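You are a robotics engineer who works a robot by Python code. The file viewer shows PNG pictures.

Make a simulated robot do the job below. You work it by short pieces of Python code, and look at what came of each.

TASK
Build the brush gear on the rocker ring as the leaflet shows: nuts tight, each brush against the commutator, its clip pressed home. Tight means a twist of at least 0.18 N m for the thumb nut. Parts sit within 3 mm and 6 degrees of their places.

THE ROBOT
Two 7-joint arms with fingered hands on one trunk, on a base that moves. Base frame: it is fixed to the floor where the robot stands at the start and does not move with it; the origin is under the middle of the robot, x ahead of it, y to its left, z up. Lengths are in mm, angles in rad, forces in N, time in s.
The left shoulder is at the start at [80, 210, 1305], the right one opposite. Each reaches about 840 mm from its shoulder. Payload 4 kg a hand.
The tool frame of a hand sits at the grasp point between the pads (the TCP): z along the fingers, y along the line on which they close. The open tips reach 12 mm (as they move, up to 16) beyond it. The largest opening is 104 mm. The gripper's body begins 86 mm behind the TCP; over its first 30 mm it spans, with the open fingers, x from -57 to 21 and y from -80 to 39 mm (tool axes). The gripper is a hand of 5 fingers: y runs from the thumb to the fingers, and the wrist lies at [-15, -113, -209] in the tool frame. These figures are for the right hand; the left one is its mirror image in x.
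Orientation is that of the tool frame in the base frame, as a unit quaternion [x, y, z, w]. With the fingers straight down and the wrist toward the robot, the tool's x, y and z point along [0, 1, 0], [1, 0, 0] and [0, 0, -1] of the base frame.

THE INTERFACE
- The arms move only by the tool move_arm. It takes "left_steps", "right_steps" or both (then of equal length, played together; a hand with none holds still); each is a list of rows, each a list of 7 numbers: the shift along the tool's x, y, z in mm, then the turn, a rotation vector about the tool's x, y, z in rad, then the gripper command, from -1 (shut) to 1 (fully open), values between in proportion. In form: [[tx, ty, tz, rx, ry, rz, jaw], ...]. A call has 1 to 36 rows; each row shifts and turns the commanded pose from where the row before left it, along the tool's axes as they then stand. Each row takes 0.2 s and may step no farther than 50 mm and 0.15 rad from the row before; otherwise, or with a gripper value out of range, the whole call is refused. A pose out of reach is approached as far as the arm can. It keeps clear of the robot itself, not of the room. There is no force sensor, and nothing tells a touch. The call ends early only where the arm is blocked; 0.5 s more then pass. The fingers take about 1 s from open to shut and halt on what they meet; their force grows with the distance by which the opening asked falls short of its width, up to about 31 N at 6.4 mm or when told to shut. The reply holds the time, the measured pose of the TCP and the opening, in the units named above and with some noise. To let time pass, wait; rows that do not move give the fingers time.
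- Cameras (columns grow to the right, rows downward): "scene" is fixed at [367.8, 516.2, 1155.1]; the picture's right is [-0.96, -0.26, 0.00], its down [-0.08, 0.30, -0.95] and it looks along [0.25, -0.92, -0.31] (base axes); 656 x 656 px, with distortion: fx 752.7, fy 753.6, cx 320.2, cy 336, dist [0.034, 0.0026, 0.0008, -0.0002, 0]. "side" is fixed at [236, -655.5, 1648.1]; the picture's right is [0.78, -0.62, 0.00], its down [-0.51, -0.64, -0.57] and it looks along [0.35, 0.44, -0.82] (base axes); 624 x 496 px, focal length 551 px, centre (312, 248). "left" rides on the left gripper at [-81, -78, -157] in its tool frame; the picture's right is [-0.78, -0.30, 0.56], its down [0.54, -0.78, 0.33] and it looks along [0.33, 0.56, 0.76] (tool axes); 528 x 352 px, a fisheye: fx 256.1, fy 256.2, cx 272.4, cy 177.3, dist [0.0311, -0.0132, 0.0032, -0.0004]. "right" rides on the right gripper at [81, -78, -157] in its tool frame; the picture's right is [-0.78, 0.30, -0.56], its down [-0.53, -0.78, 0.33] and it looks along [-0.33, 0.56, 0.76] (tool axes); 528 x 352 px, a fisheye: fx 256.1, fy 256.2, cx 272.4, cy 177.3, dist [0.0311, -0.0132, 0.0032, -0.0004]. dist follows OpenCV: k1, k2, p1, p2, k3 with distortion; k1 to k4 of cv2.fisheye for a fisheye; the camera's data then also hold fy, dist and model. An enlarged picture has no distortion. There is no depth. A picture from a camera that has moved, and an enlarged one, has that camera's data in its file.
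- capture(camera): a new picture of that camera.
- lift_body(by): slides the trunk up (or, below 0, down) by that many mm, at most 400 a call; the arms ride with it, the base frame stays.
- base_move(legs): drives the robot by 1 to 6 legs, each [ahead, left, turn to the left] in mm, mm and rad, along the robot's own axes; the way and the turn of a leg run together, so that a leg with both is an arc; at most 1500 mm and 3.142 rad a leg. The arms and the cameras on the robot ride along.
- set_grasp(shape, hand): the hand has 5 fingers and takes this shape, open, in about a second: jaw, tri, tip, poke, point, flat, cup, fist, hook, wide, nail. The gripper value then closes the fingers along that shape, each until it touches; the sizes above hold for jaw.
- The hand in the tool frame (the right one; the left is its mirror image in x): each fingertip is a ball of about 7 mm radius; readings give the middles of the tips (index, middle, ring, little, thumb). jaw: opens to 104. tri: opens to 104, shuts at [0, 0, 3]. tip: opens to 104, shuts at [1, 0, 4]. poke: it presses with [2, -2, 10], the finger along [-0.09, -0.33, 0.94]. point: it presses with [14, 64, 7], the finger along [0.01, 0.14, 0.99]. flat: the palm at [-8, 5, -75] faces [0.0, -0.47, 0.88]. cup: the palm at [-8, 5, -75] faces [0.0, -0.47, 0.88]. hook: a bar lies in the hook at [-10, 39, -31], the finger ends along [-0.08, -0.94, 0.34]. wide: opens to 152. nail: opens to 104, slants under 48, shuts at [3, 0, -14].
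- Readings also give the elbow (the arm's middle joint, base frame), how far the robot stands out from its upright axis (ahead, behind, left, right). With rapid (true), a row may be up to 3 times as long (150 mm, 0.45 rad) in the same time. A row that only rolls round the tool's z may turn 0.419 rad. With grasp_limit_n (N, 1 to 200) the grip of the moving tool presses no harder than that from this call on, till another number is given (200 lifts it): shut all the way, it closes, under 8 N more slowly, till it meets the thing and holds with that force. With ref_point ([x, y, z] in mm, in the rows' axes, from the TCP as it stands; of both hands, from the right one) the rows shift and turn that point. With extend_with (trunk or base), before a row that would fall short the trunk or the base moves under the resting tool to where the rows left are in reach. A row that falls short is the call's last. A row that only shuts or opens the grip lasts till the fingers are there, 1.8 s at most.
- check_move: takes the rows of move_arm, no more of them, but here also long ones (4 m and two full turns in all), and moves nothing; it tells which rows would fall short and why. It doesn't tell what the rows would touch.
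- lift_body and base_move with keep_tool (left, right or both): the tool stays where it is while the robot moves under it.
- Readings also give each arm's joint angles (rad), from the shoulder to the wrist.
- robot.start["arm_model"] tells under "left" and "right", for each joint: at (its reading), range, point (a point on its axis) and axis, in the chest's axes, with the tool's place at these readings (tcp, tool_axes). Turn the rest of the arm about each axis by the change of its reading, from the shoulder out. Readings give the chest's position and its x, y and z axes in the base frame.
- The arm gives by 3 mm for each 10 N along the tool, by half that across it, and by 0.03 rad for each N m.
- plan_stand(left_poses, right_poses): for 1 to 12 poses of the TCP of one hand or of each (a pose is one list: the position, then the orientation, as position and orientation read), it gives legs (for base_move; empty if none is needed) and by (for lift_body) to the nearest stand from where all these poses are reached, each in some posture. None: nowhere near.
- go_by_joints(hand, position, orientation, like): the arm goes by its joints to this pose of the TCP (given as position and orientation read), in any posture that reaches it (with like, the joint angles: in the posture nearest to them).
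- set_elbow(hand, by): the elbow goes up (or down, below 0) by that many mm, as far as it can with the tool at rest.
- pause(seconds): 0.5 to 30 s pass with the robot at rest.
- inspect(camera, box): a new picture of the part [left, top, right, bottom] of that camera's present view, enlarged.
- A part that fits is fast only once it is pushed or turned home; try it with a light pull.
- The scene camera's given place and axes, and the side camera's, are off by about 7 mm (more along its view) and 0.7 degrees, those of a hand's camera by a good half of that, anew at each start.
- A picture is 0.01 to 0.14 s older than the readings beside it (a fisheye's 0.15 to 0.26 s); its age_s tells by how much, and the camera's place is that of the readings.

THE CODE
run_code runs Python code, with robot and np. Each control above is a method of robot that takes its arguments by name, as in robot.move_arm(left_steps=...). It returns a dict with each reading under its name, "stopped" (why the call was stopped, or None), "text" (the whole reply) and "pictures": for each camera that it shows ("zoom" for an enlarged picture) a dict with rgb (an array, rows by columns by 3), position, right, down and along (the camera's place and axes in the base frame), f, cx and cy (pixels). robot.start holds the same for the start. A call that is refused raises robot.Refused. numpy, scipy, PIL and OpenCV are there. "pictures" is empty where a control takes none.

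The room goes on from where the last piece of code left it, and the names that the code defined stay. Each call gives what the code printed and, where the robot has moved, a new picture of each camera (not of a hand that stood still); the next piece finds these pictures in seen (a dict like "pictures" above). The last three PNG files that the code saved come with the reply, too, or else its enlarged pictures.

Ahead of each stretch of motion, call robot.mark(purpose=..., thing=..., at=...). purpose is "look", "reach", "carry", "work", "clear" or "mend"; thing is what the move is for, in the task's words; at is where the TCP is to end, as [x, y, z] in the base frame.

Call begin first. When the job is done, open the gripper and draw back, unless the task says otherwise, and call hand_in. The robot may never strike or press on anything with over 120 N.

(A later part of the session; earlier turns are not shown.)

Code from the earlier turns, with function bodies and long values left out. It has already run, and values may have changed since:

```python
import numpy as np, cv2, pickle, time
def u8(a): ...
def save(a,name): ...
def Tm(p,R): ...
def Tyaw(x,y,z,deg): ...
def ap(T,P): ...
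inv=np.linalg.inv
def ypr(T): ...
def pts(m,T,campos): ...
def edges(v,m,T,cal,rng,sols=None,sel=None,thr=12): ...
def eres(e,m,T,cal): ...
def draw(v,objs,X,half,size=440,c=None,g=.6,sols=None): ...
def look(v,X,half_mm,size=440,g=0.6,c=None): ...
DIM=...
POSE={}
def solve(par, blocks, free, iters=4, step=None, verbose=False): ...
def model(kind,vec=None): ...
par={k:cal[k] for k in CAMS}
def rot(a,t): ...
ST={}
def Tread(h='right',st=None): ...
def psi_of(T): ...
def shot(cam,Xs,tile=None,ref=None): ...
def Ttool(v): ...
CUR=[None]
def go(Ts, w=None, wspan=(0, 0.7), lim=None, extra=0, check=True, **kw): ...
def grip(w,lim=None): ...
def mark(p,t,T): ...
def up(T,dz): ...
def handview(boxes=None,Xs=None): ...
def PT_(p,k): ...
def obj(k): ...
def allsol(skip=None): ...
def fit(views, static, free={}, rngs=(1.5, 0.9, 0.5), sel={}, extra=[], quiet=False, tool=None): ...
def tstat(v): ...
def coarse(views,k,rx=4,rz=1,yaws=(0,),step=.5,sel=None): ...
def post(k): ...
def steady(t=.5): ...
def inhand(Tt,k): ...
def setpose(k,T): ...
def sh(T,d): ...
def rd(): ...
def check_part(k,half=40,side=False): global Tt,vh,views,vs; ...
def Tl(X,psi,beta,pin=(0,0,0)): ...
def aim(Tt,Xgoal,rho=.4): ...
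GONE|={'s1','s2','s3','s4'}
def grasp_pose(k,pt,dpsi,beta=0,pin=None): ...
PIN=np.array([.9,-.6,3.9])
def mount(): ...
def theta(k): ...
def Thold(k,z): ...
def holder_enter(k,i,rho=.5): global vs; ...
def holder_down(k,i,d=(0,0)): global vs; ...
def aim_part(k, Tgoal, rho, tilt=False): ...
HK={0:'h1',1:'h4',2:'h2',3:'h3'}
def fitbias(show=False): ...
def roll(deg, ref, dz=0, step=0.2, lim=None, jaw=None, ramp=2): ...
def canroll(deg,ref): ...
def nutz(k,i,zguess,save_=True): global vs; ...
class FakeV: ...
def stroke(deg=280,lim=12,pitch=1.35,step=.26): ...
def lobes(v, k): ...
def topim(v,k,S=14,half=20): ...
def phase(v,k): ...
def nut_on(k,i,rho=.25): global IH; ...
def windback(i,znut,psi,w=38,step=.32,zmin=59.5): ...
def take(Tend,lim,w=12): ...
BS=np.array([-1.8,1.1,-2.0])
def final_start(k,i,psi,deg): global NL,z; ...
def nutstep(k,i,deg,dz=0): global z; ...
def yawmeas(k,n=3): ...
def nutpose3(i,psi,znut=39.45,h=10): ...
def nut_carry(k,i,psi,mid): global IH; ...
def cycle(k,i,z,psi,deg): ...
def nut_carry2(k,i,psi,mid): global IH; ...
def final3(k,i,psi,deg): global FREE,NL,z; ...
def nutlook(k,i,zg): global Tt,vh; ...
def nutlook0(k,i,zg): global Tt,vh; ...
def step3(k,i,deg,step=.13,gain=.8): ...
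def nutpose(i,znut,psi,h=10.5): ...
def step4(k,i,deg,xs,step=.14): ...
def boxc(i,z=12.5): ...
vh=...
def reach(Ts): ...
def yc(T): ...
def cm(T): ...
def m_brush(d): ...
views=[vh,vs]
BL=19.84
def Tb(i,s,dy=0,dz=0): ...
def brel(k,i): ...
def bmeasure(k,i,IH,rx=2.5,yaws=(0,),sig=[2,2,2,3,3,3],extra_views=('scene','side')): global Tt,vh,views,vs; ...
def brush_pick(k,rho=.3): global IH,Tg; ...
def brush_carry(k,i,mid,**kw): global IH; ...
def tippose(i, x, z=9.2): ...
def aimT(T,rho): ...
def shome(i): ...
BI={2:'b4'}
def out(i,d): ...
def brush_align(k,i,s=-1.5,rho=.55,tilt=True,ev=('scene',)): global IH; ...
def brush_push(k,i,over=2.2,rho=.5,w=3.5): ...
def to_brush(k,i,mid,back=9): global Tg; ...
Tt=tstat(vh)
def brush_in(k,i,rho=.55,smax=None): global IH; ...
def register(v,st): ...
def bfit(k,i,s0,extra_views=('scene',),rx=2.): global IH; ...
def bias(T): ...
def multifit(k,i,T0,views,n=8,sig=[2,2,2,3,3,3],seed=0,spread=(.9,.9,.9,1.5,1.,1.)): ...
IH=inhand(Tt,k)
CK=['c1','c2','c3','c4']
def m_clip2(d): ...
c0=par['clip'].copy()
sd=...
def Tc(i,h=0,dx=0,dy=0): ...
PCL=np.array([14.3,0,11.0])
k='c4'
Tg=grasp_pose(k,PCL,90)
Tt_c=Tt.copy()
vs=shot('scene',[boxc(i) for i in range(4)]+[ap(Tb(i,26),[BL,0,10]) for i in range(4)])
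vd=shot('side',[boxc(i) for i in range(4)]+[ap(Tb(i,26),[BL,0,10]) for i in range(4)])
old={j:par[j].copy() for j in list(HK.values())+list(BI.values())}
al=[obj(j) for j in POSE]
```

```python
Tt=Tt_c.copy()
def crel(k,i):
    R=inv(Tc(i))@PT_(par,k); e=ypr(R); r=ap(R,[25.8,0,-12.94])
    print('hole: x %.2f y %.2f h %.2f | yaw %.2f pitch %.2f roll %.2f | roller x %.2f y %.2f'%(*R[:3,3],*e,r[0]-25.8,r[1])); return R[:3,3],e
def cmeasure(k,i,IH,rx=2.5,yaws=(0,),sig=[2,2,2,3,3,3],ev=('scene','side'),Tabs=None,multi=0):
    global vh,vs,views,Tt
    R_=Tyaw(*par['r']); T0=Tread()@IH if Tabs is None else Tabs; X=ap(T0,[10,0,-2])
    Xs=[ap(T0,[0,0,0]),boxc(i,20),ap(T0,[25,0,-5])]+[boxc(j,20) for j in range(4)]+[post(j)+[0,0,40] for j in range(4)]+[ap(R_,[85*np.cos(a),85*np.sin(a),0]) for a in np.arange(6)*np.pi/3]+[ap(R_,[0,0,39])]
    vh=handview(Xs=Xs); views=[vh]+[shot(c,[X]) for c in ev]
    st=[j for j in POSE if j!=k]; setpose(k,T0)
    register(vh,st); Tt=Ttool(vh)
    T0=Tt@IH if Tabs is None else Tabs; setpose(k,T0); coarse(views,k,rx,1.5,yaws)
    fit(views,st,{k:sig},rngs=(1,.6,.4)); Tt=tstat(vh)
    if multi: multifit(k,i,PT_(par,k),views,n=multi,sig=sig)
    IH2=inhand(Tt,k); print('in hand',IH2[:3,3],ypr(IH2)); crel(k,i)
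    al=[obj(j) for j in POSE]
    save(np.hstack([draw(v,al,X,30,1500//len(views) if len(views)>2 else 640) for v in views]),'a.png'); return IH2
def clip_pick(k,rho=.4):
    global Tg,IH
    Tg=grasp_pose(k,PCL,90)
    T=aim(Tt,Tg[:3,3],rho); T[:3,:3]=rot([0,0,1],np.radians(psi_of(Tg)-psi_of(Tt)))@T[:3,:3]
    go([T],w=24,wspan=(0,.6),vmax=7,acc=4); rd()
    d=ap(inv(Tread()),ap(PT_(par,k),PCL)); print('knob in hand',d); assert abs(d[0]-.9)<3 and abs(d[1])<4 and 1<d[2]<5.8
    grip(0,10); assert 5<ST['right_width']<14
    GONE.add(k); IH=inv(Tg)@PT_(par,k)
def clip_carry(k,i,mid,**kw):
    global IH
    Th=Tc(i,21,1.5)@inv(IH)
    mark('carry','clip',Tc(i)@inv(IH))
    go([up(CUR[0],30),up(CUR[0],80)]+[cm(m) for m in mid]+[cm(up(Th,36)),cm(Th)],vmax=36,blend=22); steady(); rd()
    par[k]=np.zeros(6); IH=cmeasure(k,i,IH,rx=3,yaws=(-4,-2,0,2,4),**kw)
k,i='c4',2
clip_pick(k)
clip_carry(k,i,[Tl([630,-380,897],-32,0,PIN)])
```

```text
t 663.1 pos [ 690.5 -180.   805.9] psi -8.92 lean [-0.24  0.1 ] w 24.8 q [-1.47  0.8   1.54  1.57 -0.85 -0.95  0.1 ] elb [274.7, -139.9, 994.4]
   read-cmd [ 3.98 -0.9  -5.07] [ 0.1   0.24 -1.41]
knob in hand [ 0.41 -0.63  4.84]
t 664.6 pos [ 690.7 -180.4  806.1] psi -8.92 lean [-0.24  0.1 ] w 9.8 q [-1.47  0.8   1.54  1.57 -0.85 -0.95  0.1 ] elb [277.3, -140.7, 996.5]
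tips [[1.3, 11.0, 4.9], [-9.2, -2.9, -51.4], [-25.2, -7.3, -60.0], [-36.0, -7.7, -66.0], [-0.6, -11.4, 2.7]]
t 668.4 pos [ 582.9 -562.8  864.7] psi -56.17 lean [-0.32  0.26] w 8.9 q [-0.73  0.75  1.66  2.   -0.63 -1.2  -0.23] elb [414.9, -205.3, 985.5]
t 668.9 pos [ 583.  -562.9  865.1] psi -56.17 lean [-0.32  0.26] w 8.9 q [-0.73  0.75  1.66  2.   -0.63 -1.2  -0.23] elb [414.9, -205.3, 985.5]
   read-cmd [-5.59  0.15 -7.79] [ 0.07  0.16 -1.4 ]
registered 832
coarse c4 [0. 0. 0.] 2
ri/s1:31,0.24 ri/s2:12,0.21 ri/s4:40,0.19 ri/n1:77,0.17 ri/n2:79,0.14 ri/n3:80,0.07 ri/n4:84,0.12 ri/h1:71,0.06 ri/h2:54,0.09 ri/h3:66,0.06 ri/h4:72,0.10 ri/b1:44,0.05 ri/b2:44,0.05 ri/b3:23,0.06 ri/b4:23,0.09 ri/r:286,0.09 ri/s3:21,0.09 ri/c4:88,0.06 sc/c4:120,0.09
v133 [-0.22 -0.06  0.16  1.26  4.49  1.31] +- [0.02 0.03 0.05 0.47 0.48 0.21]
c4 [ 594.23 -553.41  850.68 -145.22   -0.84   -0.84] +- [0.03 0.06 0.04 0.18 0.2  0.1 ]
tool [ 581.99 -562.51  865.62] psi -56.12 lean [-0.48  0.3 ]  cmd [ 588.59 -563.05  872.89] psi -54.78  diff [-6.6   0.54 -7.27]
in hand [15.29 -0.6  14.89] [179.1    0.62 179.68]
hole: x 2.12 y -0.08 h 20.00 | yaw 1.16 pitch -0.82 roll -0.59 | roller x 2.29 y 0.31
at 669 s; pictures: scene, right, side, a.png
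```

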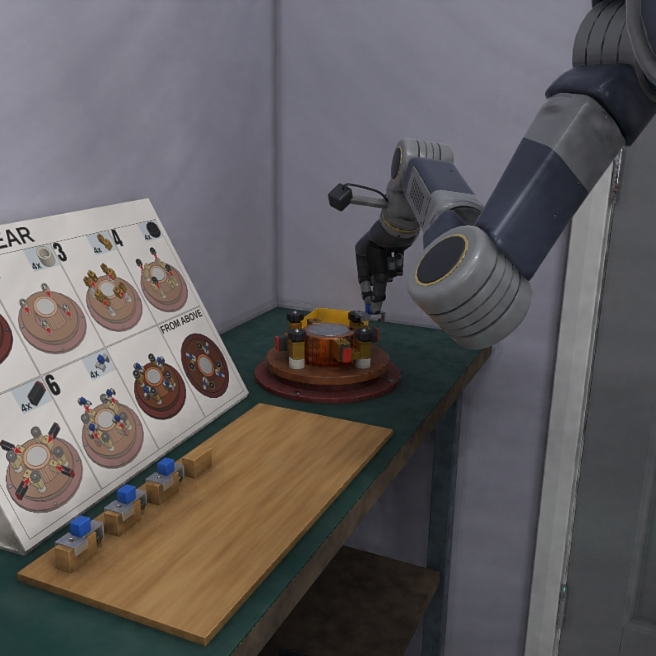

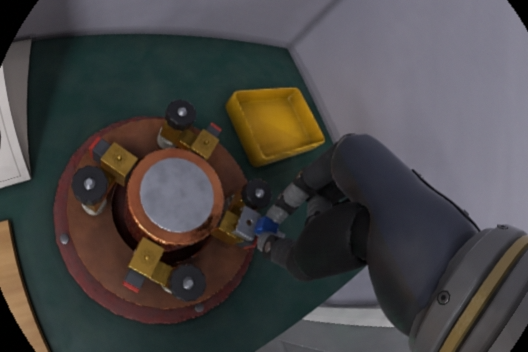

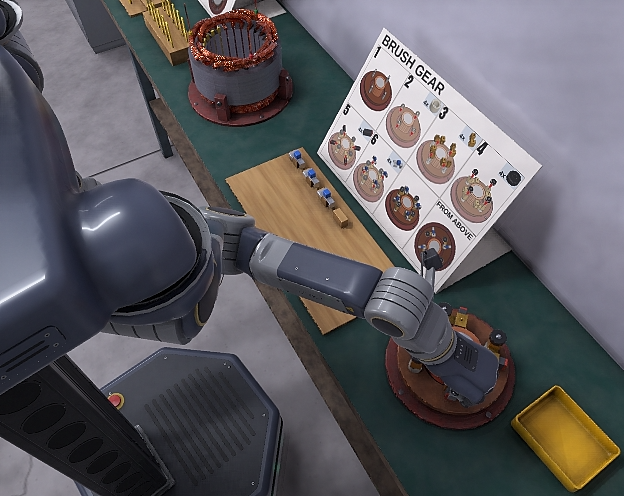

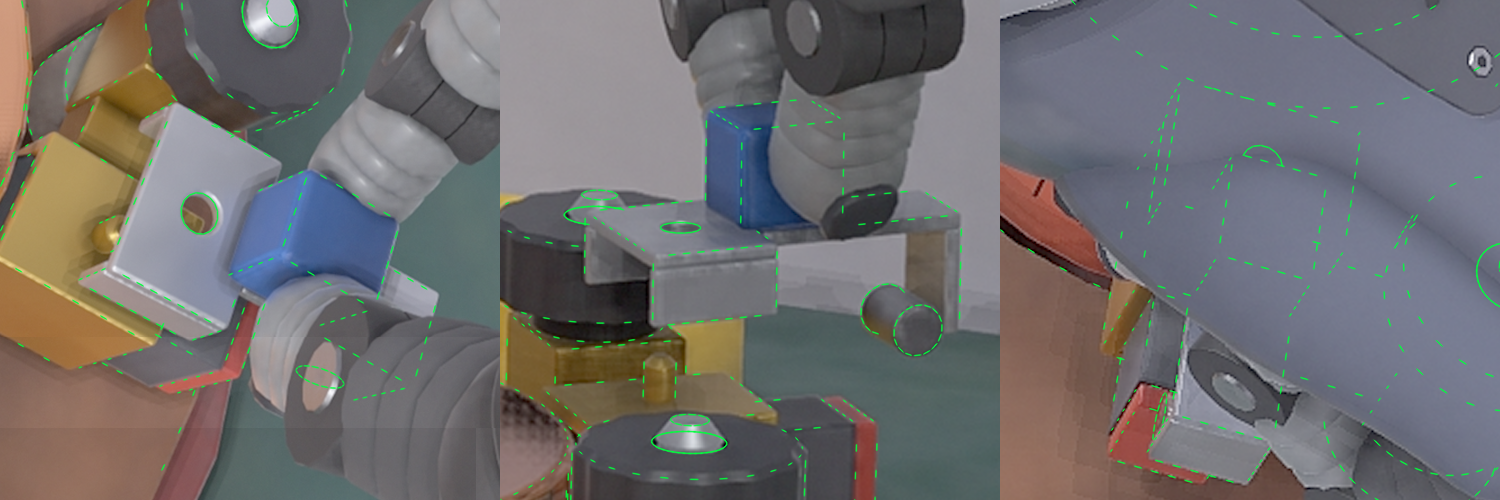

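```python
def clip_align(k,i,h=8.6,dx=.9,rho=.5,tilt=True,ev=('scene',)):
    global IH
    T=aim_part(k,Tc(i,h,dx),rho,tilt=tilt); h0=crel(k,i)[0][2]
    go(([up(T,min(6.5,h0-h-1))] if h0>h+4 else [])+[T],vmax=4,acc=3,blend=2); steady()
    IH=cmeasure(k,i,IH,rx=1.5,yaws=(-3,-1.5,0,1.5,3),ev=ev); return crel(k,i)
BS[:]=[-3.6,-1.0,-6.8]
n,e=clip_align(k,i)
```

```text
hole: x 2.12 y -0.08 h 20.00 | yaw 1.16 pitch -0.82 roll -0.59 | roller x 2.29 y 0.31
t 670.3 pos [ 583.9 -562.5  853. ] psi -57.48 lean [0.6  0.41] w 8.9 q [-0.76  0.73  1.71  1.98 -0.61 -1.15 -0.19] elb [412.6, -199.7, 985.4]
t 670.8 pos [ 583.8 -562.5  853. ] psi -57.48 lean [0.6  0.41] w 8.0 q [-0.76  0.73  1.71  1.98 -0.61 -1.15 -0.19] elb [412.6, -199.7, 985.4]
registered 828
coarse c4 [0. 0. 0.] 0
ri/s1:27,0.19 ri/s2:12,0.21 ri/s4:40,0.19 ri/n1:77,0.18 ri/n2:82,0.14 ri/n3:71,0.10 ri/n4:83,0.10 ri/h1:68,0.05 ri/h2:49,0.08 ri/h3:68,0.09 ri/h4:74,0.06 ri/b1:42,0.06 ri/b2:44,0.05 ri/b3:23,0.05 ri/b4:15,0.14 ri/r:281,0.09 ri/s3:19,0.08 ri/c4:84,0.09 sc/c4:107,0.09
v134 [-0.38  0.41  0.34  1.05  2.74 -0.37] +- [0.02 0.02 0.05 0.47 0.5  0.21]
c4 [ 595.56 -552.6   838.82 -146.61    0.      0.61] +- [0.03 0.06 0.05 0.22 0.21 0.13]
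tool [ 582.61 -561.63  853.56] psi -57.48 lean [0.45 0.49]  cmd [ 588.99 -562.24  861.05] psi -55.94  diff [-6.38  0.61 -7.49]
in hand [15.61 -0.6  14.91] [ 179.13    0.04 -179.84]
hole: x 0.55 y 0.04 h 8.14 | yaw -0.23 pitch 0.64 roll 0.25 | roller x 0.40 y -0.01
hole: x 0.55 y 0.04 h 8.14 | yaw -0.23 pitch 0.64 roll 0.25 | roller x 0.40 y -0.01
at 671 s; pictures: scene, right, side, a.png
```

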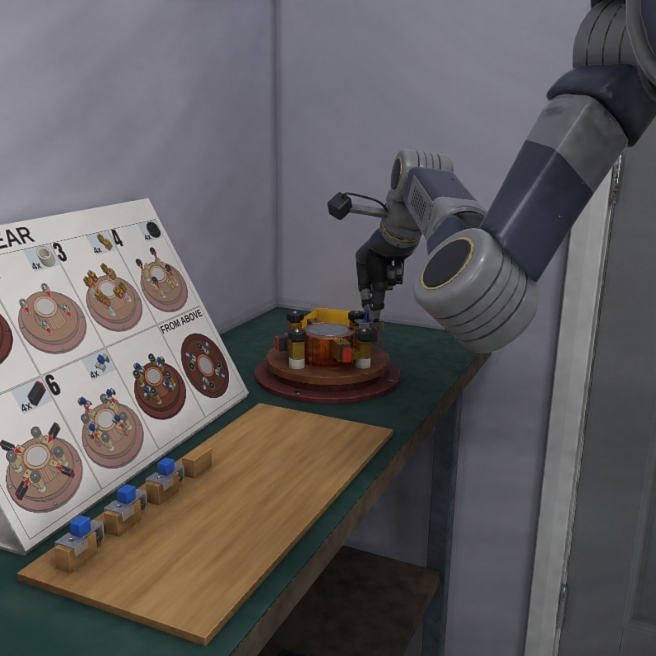

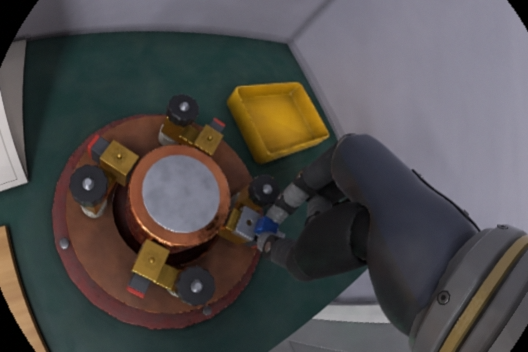

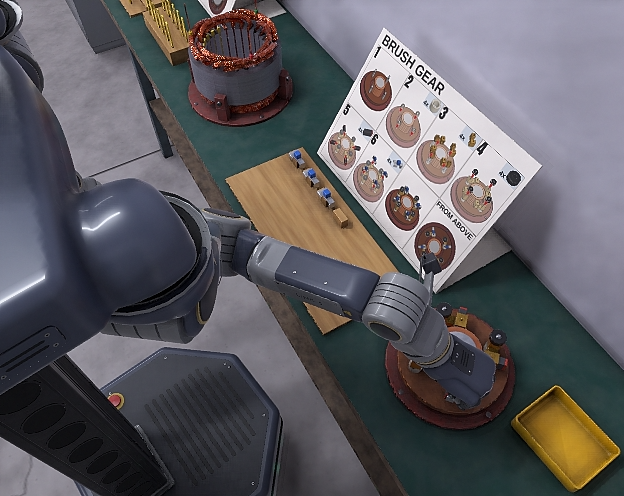

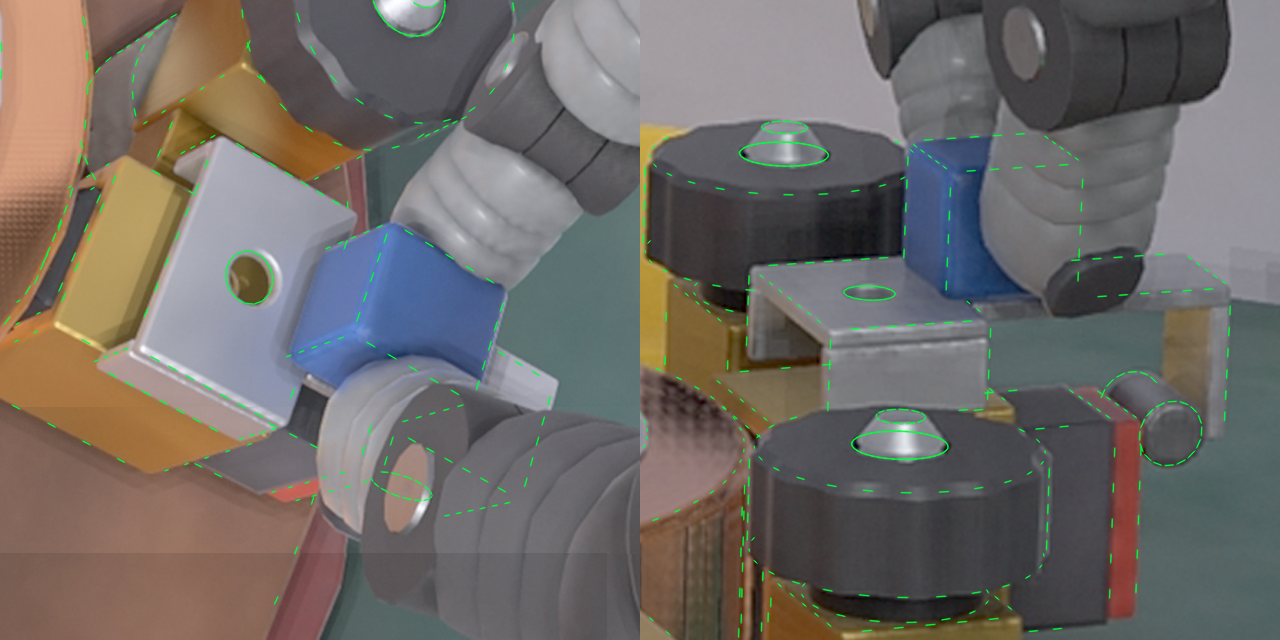

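```python
def clip_down(k,i,rho=.65,h=-1.2,ev=('scene',)):
    global IH
    h0=crel(k,i)[0][2]; T=aim_part(k,Tc(i,0,.1),rho)
    go([up(T,h0-.6),up(T,h)],vmax=2.2,acc=1.5,blend=.4,v_start=.8,v_end=.8); steady(); rd()
    IH=cmeasure(k,i,IH,rx=1.5,ev=ev); print(ST['right_fingertips'])
BS[:]=[-3.7,-1.0,-7.2]
clip_down(k,i)
```

```text
hole: x 0.55 y 0.04 h 8.14 | yaw -0.23 pitch 0.64 roll 0.25 | roller x 0.40 y -0.01
t 672.0 pos [ 583.2 -562.   848.3] psi -57.48 lean [0.94 0.04] w 8.1 q [-0.78  0.73  1.74  1.97 -0.6  -1.12 -0.2 ] elb [409.1, -204.0, 985.6]
t 672.5 pos [ 583.2 -562.1  848.2] psi -57.48 lean [0.94 0.04] w 8.1 q [-0.78  0.73  1.74  1.97 -0.6  -1.12 -0.2 ] elb [407.2, -199.3, 985.4]
   read-cmd [-6.15 -0.07 -3.41] [-0.09 -0.1  -1.78]
registered 800
coarse c4 [ 0.5 -0.5  0.5] 0
ri/s1:27,0.18 ri/s2:13,0.19 ri/s4:42,0.15 ri/n1:79,0.18 ri/n2:79,0.14 ri/n3:67,0.10 ri/n4:82,0.15 ri/h1:71,0.06 ri/h2:49,0.09 ri/h3:67,0.06 ri/h4:71,0.06 ri/b1:44,0.06 ri/b2:42,0.05 ri/b3:23,0.08 ri/b4:10,0.06 ri/r:283,0.08 ri/s3:18,0.09 ri/c4:88,0.11 sc/c4:83,0.10
v135 [-0.53 -0.72  0.14  2.24  2.48 -0.42] +- [0.02 0.02 0.05 0.45 0.49 0.21]
c4 [ 595.58 -553.41  834.55 -147.33    0.25    1.31] +- [0.03 0.07 0.06 0.18 0.25 0.13]
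tool [ 581.83 -561.92  848.7 ] psi -57.47 lean [0.74 0.22]  cmd [ 589.35 -562.03  851.61] psi -55.70  diff [-7.51  0.1  -2.91]
in hand [15.99  0.16 14.35] [ 179.86   -0.57 -179.97]
hole: x 0.98 y 0.74 h 3.87 | yaw -0.94 pitch 1.34 roll 0.50 | roller x 0.67 y 0.43
[[1.3, 11.0, 4.9], [-7.6, -2.3, -59.1], [-24.6, -4.2, -66.4], [-37.1, -4.3, -71.3], [1.1, -11.7, 3.3]]
at 672 s; pictures: scene, right, side, a.png
```

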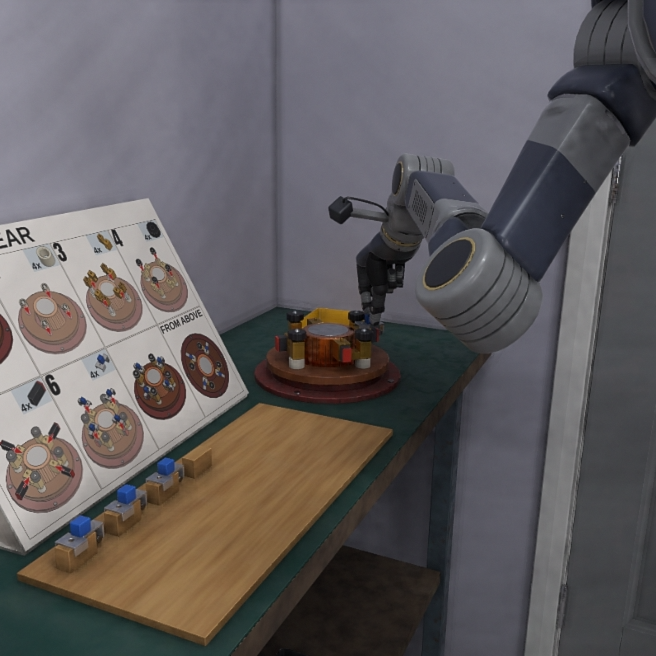

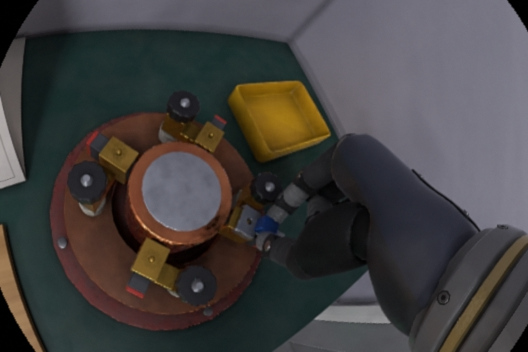

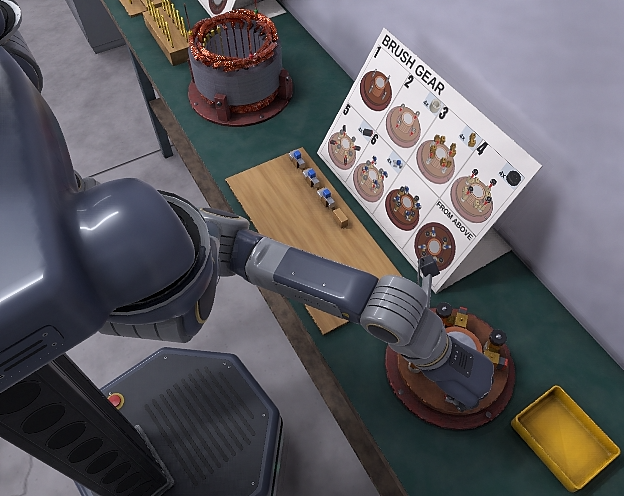

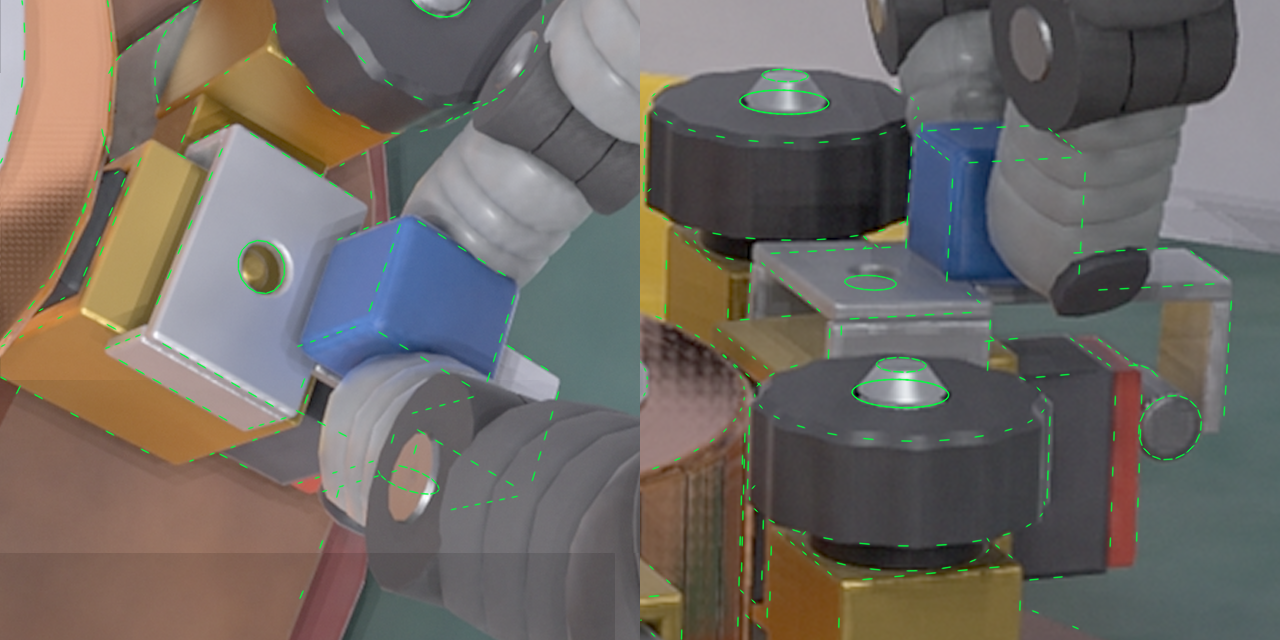

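```python
multifit(k,i,Tc(i,4.9,.2),views,n=8,spread=(.5,.5,.5,1,1,1)); crel(k,i); IH=inhand(Tt,k); print(IH[:3,3])
al=[obj(j) for j in POSE]; X=ap(PT_(par,k),[2,0,0])
save(np.vstack([np.hstack([draw(v,al,X,16,640) for v in views]),np.hstack([u8(look(v,X,16,640)[0]) for v in views])]),'a.png')
```

```text
151 [ 595.55 -552.88  835.72 -147.4    -0.92    2.64] [71. 80.]
149 [ 595.56 -552.85  835.75 -147.3    -0.73    2.84] [71. 79.]
147 [ 595.55 -552.84  835.76 -147.45   -0.78    2.3 ] [72. 75.]
142 [ 595.56 -553.04  835.38 -147.24   -0.22    2.33] [72. 70.]
hole: x 0.71 y 0.27 h 5.03 | yaw -1.03 pitch 2.67 roll -0.67 | roller x 0.07 y -0.33
[16.27 -0.3  13.19]
at 672 s; pictures: a.png
```

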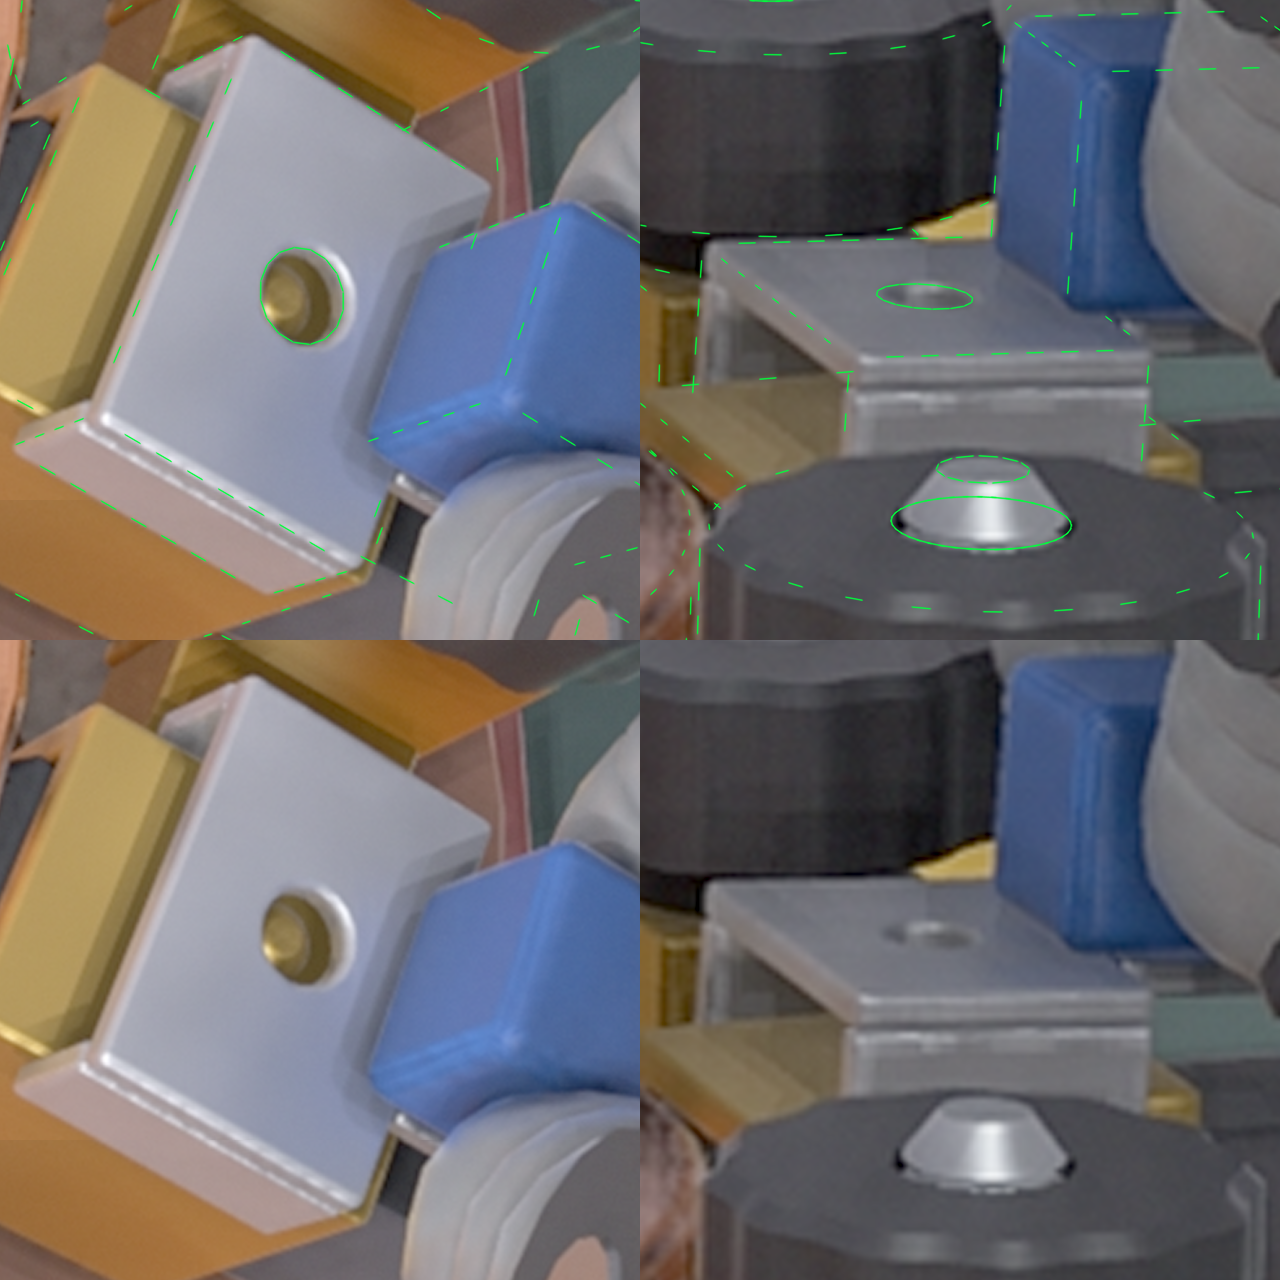

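```python
def about(T,X,R): return Tm(X,R)@Tm(-np.asarray(X),np.eye(3))@T
H=PT_(par,HK[i]); mark('work','clip',Tc(i)@inv(IH))
grip(0,25)
T=about(CUR[0],par[k][:3]-bias(CUR[0]),rot(H[:3,1],np.radians(-3)))
T=sh(T,-.3*H[:3,0]+[0,0,-5.5])
go([T],vmax=1.6,acc=1.,v_start=.8,v_end=.8); steady(); rd()
IH=cmeasure(k,i,IH,rx=1.5,ev=('scene',),multi=4); print(ST['right_fingertips'])
```

```text
t 673.1 pos [ 582.2 -561.8  845.4] psi -57.48 lean [0.85 0.37] w 7.3 q [-0.78  0.73  1.74  1.97 -0.6  -1.12 -0.19] elb [412.6, -198.8, 986.1]
tips [[2.1, 10.2, 5.2], [-7.9, -1.9, -57.7], [-25.6, -4.8, -65.9], [-36.6, -5.2, -70.8], [-1.0, -9.0, 1.6]]
t 674.2 pos [ 584.  -561.6  844. ] psi -57.35 lean [-1.26 -1.8 ] w 5.5 q [-0.8   0.74  1.73  1.94 -0.68 -1.09 -0.16] elb [406.1, -198.1, 988.0]
t 674.7 pos [ 583.7 -561.6  843.9] psi -57.35 lean [-1.26 -1.8 ] w 5.9 q [-0.8   0.74  1.73  1.94 -0.68 -1.09 -0.16] elb [403.4, -195.8, 986.5]
   read-cmd [-6.29  0.   -2.99] [-0.34 -0.44 -1.68]
registered 818
coarse c4 [-0.5  0.   0.5] 0
ri/s1:31,0.20 ri/s2:18,0.14 ri/s4:39,0.24 ri/n1:81,0.14 ri/n2:80,0.13 ri/n3:55,0.11 ri/n4:80,0.10 ri/h1:65,0.06 ri/h2:51,0.11 ri/h3:69,0.06 ri/h4:72,0.10 ri/b1:45,0.11 ri/b2:46,0.05 ri/b3:21,0.05 ri/b4:6,0.08 ri/r:290,0.09 ri/s3:13,0.05 ri/c4:79,0.05 sc/c4:87,0.08
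v136 [ 0.27 -0.22  0.22  2.15  2.57 -0.32] +- [0.02 0.02 0.05 0.43 0.46 0.22]
c4 [ 595.89 -552.24  831.38 -145.72    0.1    -0.09] +- [0.03 0.06 0.05 0.21 0.23 0.13]
tool [ 583.47 -560.77  844.9 ] psi -57.40 lean [-1.49 -1.72]  cmd [ 589.99 -561.6   846.89] psi -55.67  diff [-6.52  0.84 -1.99]
138 [ 595.87 -552.27  831.37 -145.18    0.27   -0.03] [71. 67.]
136 [ 595.88 -552.27  831.36 -145.23    0.24   -0.07] [70. 66.]
132 [ 595.89 -552.26  831.36 -145.23    0.24   -0.08] [68. 64.]
93 [ 596.75 -552.44  831.82 -140.92    3.94   -1.24] [44. 49.]
in hand [15.53 -0.63 12.94] [177.78  -2.17 179.71]
hole: x 0.10 y -0.04 h 0.69 | yaw 1.20 pitch -0.01 roll 0.52 | roller x 0.10 y 0.62
[[1.5, 9.4, 4.6], [-8.3, -1.0, -59.0], [-24.8, -3.1, -66.3], [-36.8, -5.6, -70.6], [-1.0, -9.0, 1.6]]
at 675 s; pictures: scene, right, side, a.png
```

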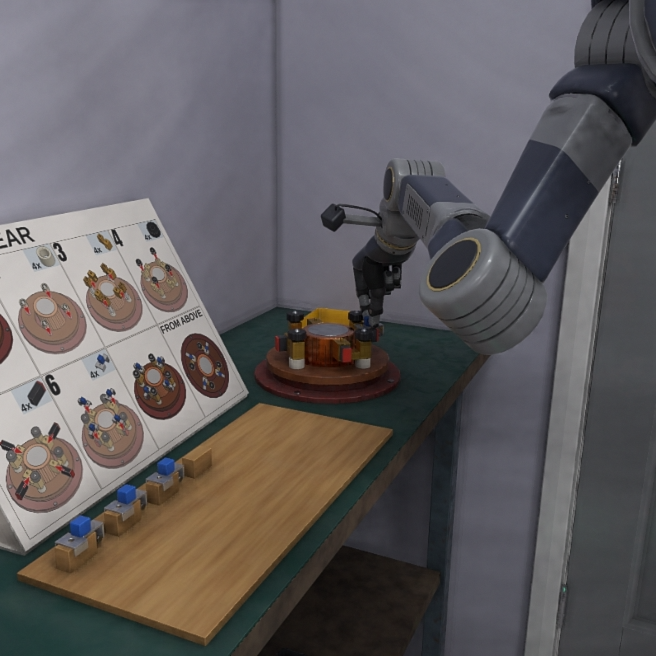

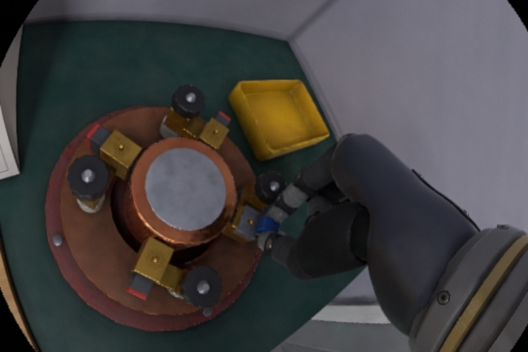

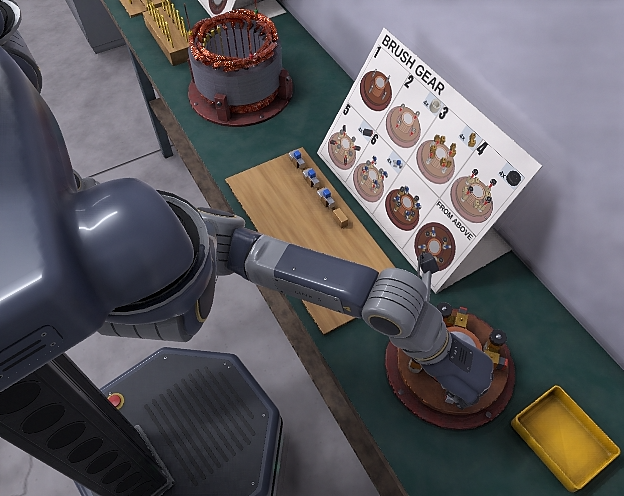

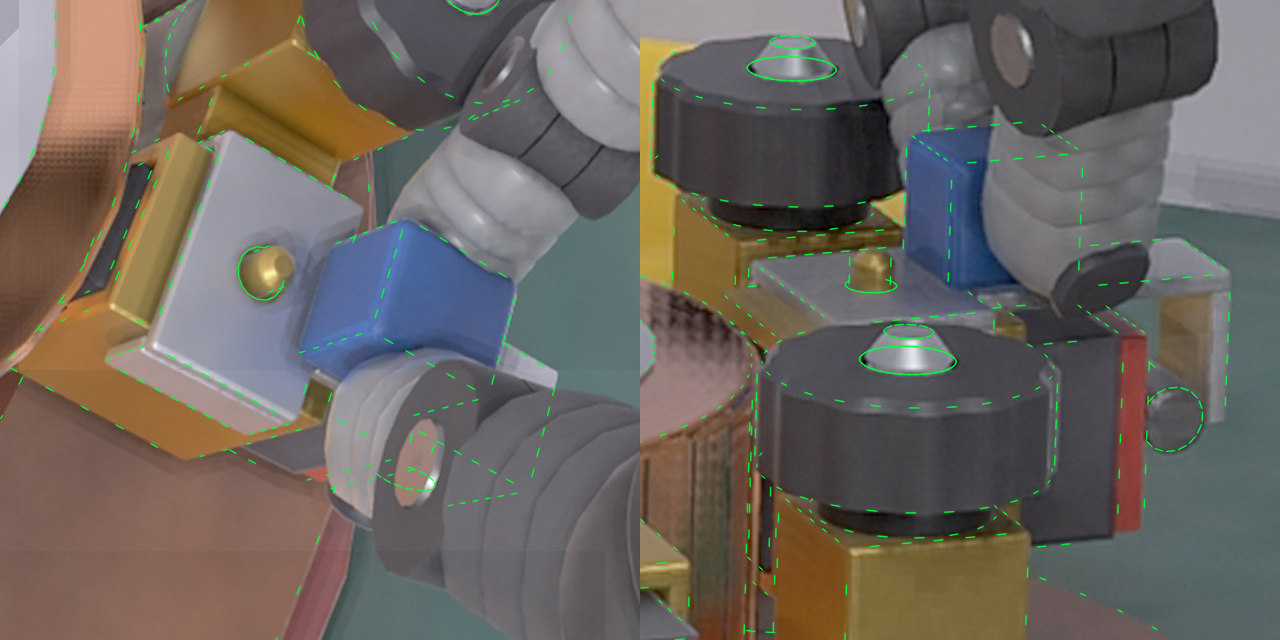

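```python
go([up(CUR[0],-4)],vmax=1.6,acc=1.,v_start=.8,v_end=.8,lim=200); steady(); rd()
IH=cmeasure(k,i,IH,rx=1.,ev=('scene',),multi=3,Tabs=Tc(i,.5)); print(ST['right_fingertips'])
```

```text
t 675.6 pos [ 582.7 -561.5  844.4] psi -57.32 lean [-1.2  -2.02] w 6.0 q [-0.81  0.73  1.74  1.94 -0.67 -1.08 -0.15] elb [402.7, -197.0, 984.7]
t 676.1 pos [ 582.9 -561.6  844.3] psi -57.57 lean [-1.2  -2.02] w 6.2 q [-0.81  0.73  1.74  1.94 -0.67 -1.08 -0.15] elb [402.7, -197.0, 984.7]
   read-cmd [-7.09  0.    1.41] [-0.56 -0.51 -1.9 ]
registered 821
coarse c4 [-0.5  0.   0. ] 0
ri/s1:30,0.20 ri/s2:16,0.18 ri/s4:41,0.20 ri/n1:80,0.14 ri/n2:78,0.14 ri/n3:55,0.10 ri/n4:81,0.10 ri/h1:69,0.06 ri/h2:45,0.14 ri/h3:69,0.10 ri/h4:72,0.09 ri/b1:41,0.10 ri/b2:46,0.06 ri/b3:21,0.05 ri/b4:5,0.21 ri/r:289,0.09 ri/s3:14,0.09 ri/c4:83,0.05 sc/c4:85,0.08
v137 [-0.54  1.07  0.82  3.11  0.19 -0.25] +- [0.02 0.02 0.05 0.43 0.46 0.22]
c4 [ 595.63 -552.41  831.2  -144.71    0.53    0.05] +- [0.03 0.06 0.05 0.19 0.23 0.13]
tool [ 583.5  -560.87  843.68] psi -57.45 lean [-1.22 -1.94]  cmd [ 589.99 -561.6   842.89] psi -55.67  diff [-6.5   0.73  0.79]
140 [ 595.63 -552.41  831.19 -144.59    0.7     0.03] [72. 68.]
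137 [ 595.7  -552.35  831.24 -144.65    0.42   -0.06] [69. 69.]
92 [ 596.51 -552.32  831.74 -140.29    3.3    -0.77] [42. 50.]
in hand [15.22 -0.82 11.93] [177.13  -2.15 179.83]
hole: x 0.39 y -0.05 h 0.51 | yaw 1.79 pitch 0.05 roll 0.95 | roller x 0.36 y 0.97
[[1.0, 9.2, 3.4], [-8.3, -1.0, -59.0], [-24.8, -3.1, -66.3], [-36.8, -5.6, -70.6], [-1.4, -9.9, 1.6]]
at 676 s; pictures: scene, side, a.png
```

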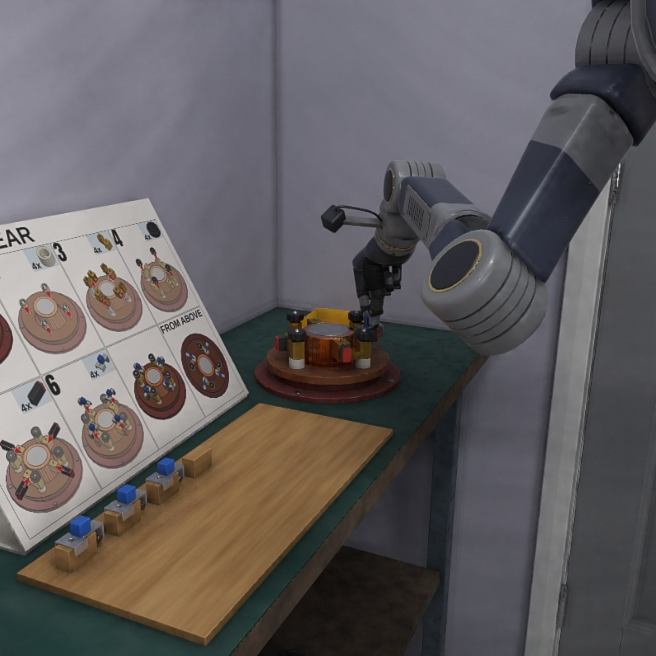

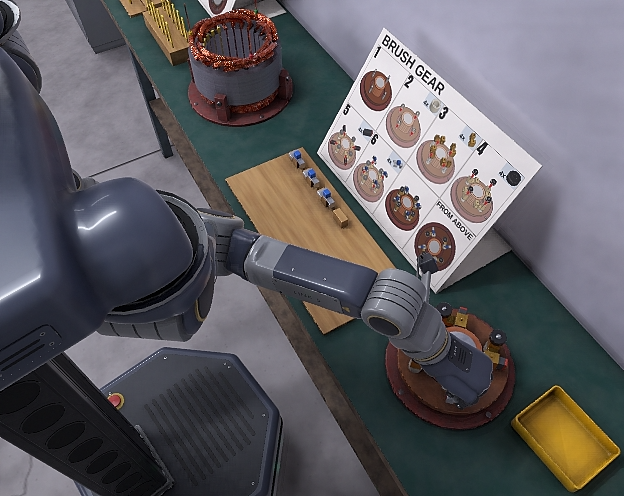

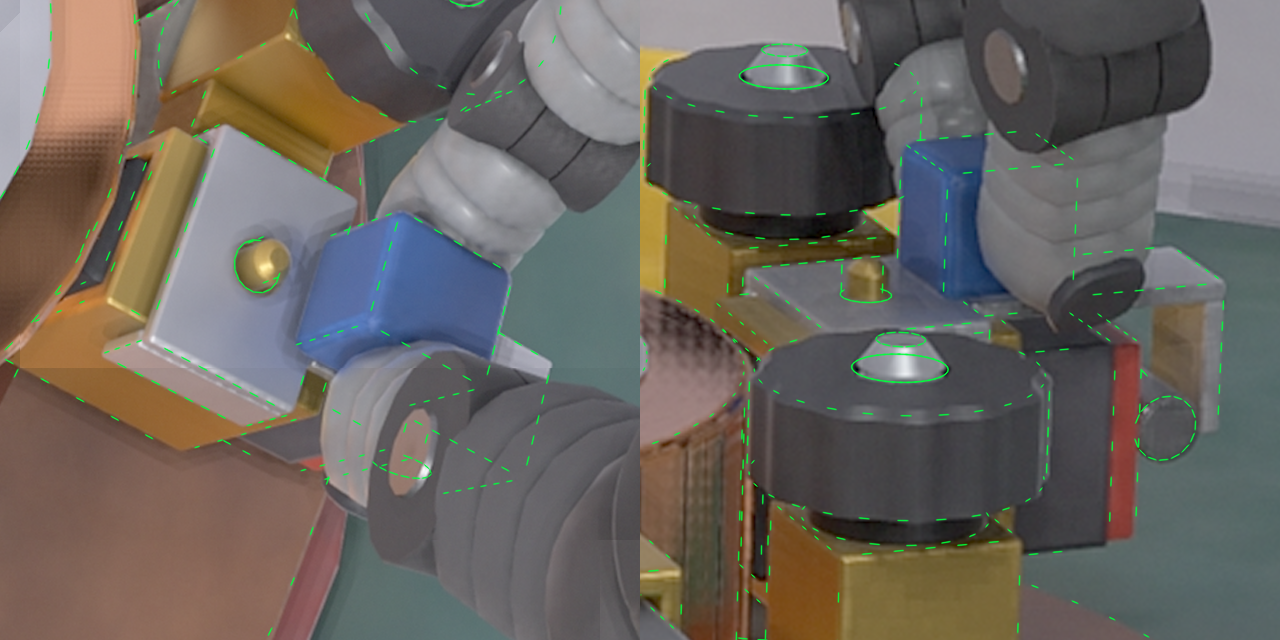

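```python
give=Tt[2,3]-CUR[0][2,3]-BS[2]; print(give)
go([up(CUR[0],give+1.9)],vmax=3,acc=1.5,v_end=.8); steady(); rd()
IH=cmeasure(k,i,IH,rx=1.,ev=('scene',),multi=3); print('pull mm',-(Tt[2,3]-CUR[0][2,3]-BS[2]))
```

```text
7.988345386023252
t 677.2 pos [ 584.2 -562.5  845.2] psi -57.47 lean [-1.61 -1.43] w 5.9 q [-0.8   0.74  1.72  1.95 -0.68 -1.1  -0.16] elb [404.4, -197.3, 982.8]
t 677.7 pos [ 584.2 -562.6  845.3] psi -57.47 lean [-1.61 -1.43] w 5.9 q [-0.8   0.74  1.72  1.95 -0.68 -1.1  -0.16] elb [404.4, -197.3, 982.8]
   read-cmd [-5.79 -1.   -7.48] [ 0.03 -0.09 -1.8 ]
registered 813
coarse c4 [ 0.   0.  -1.5] 0
ri/s1:31,0.21 ri/s2:17,0.19 ri/s4:39,0.20 ri/n1:80,0.13 ri/n2:79,0.14 ri/n3:60,0.10 ri/n4:83,0.12 ri/h1:68,0.06 ri/h2:46,0.15 ri/h3:69,0.06 ri/h4:73,0.06 ri/b1:42,0.10 ri/b2:47,0.06 ri/b3:21,0.04 ri/b4:7,0.08 ri/r:291,0.08 ri/s3:13,0.04 ri/c4:80,0.04 sc/c4:88,0.10
v138 [-0.16  1.32  0.7   2.33  1.77 -1.3 ] +- [0.02 0.02 0.05 0.43 0.46 0.22]
c4 [ 595.48 -552.6   831.4  -144.33    0.14   -0.21] +- [0.03 0.06 0.05 0.19 0.22 0.12]
tool [ 583.45 -561.12  845.39] psi -57.39 lean [-1.75 -1.43]  cmd [ 589.99 -561.6   852.78] psi -55.67  diff [-6.55  0.48 -7.4 ]
133 [ 595.5  -552.58  831.42 -144.22    0.22   -0.22] [69. 64.]
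133 [ 595.48 -552.6   831.4  -144.26    0.18   -0.23] [69. 64.]
95 [ 596.42 -552.74  831.82 -139.53    3.24   -1.52] [44. 51.]
in hand [15.29 -0.76 13.37] [ 176.82   -2.04 -179.92]
hole: x 0.58 y 0.01 h 0.74 | yaw 2.16 pitch -0.20 roll 0.47 | roller x 0.60 y 1.09
pull mm 0.19535663696153716
at 678 s; pictures: scene, side, a.png
```

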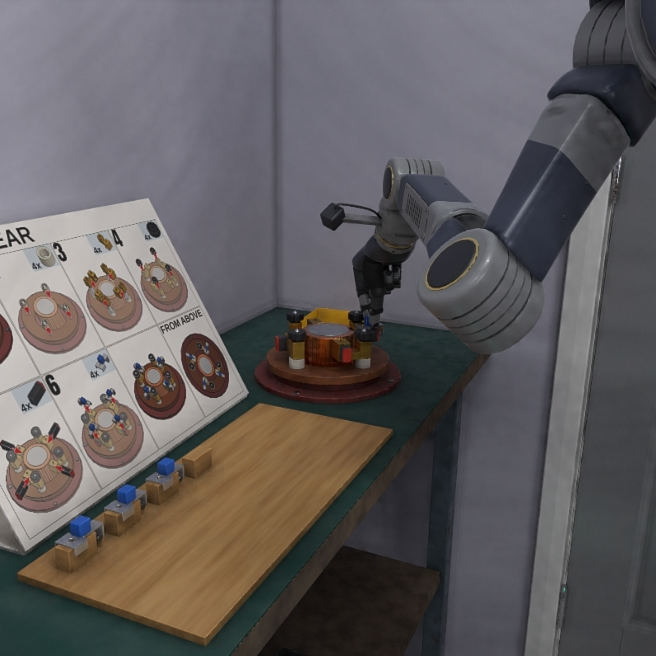

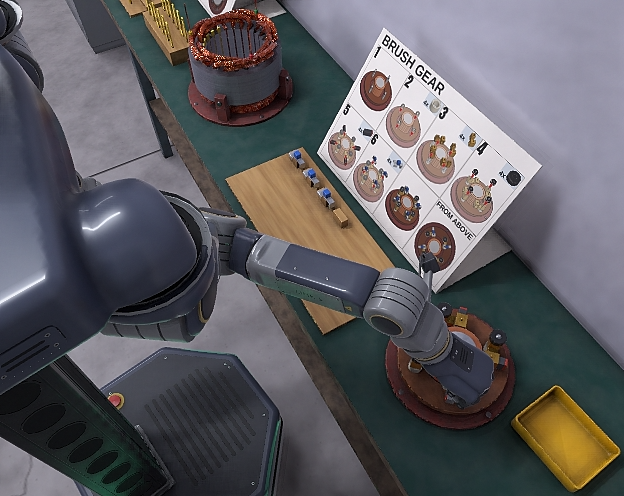

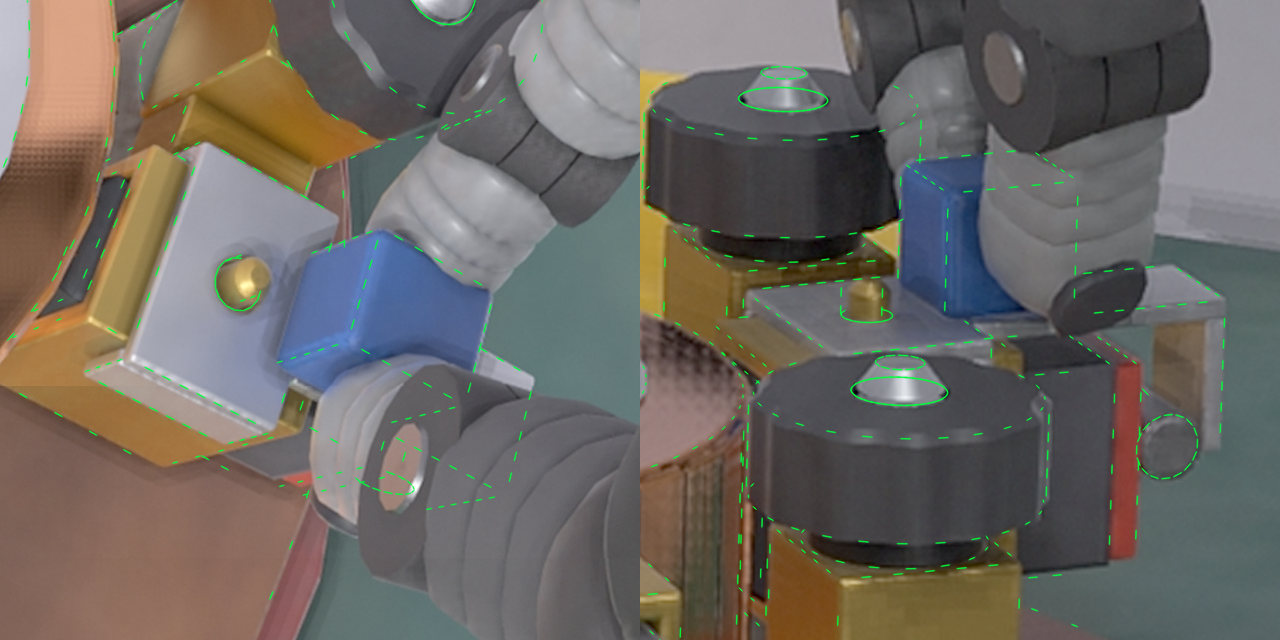

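```python
go([up(CUR[0],2.6)],vmax=1.5,acc=1.5); steady(); rd()
IH=cmeasure(k,i,IH,rx=1.,ev=('scene',),multi=3,Tabs=PT_(par,k)); print('pull mm',-(Tt[2,3]-CUR[0][2,3]-BS[2]))
```

```text
t 678.2 pos [ 584.3 -561.3  845.3] psi -57.47 lean [-1.72 -1.46] w 5.7 q [-0.8   0.74  1.72  1.95 -0.68 -1.1  -0.16] elb [404.4, -197.3, 982.8]
t 678.7 pos [ 584.2 -561.6  845.4] psi -57.11 lean [-1.58 -1.54] w 5.7 q [-0.8   0.74  1.72  1.96 -0.68 -1.1  -0.17] elb [404.4, -197.3, 982.8]
   read-cmd [-5.79  0.   -9.98] [-0.07 -0.12 -1.44]
registered 817
coarse c4 [0. 0. 0.] 0
ri/s1:31,0.20 ri/s2:18,0.19 ri/s4:39,0.19 ri/n1:80,0.13 ri/n2:79,0.14 ri/n3:58,0.12 ri/n4:82,0.10 ri/h1:68,0.07 ri/h2:45,0.13 ri/h3:69,0.10 ri/h4:74,0.09 ri/b1:42,0.10 ri/b2:48,0.07 ri/b3:21,0.05 ri/b4:7,0.10 ri/r:293,0.09 ri/s3:15,0.06 ri/c4:78,0.05 sc/c4:87,0.08
v139 [-0.33  0.08  0.11  1.5   1.16 -0.68] +- [0.02 0.02 0.05 0.43 0.46 0.22]
c4 [ 595.38 -552.67  831.54 -144.16   -0.35   -0.4 ] +- [0.03 0.06 0.05 0.19 0.22 0.12]
tool [ 583.27 -561.35  846.  ] psi -57.33 lean [-1.78 -1.36]  cmd [ 589.99 -561.6   855.38] psi -55.67  diff [-6.73  0.25 -9.38]
133 [ 595.4  -552.65  831.56 -144.07   -0.3    -0.36] [68. 65.]
132 [ 595.38 -552.66  831.55 -144.13   -0.36   -0.42] [67. 65.]
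94 [ 596.33 -552.95  831.94 -139.51    3.42   -1.44] [44. 50.]
in hand [15.46 -0.83 13.85] [176.74  -1.88 179.64]
hole: x 0.71 y 0.01 h 0.87 | yaw 2.31 pitch -0.34 roll -0.04 | roller x 0.77 y 1.04
pull mm 2.1800644631513704
at 679 s; pictures: scene, side, a.png
```

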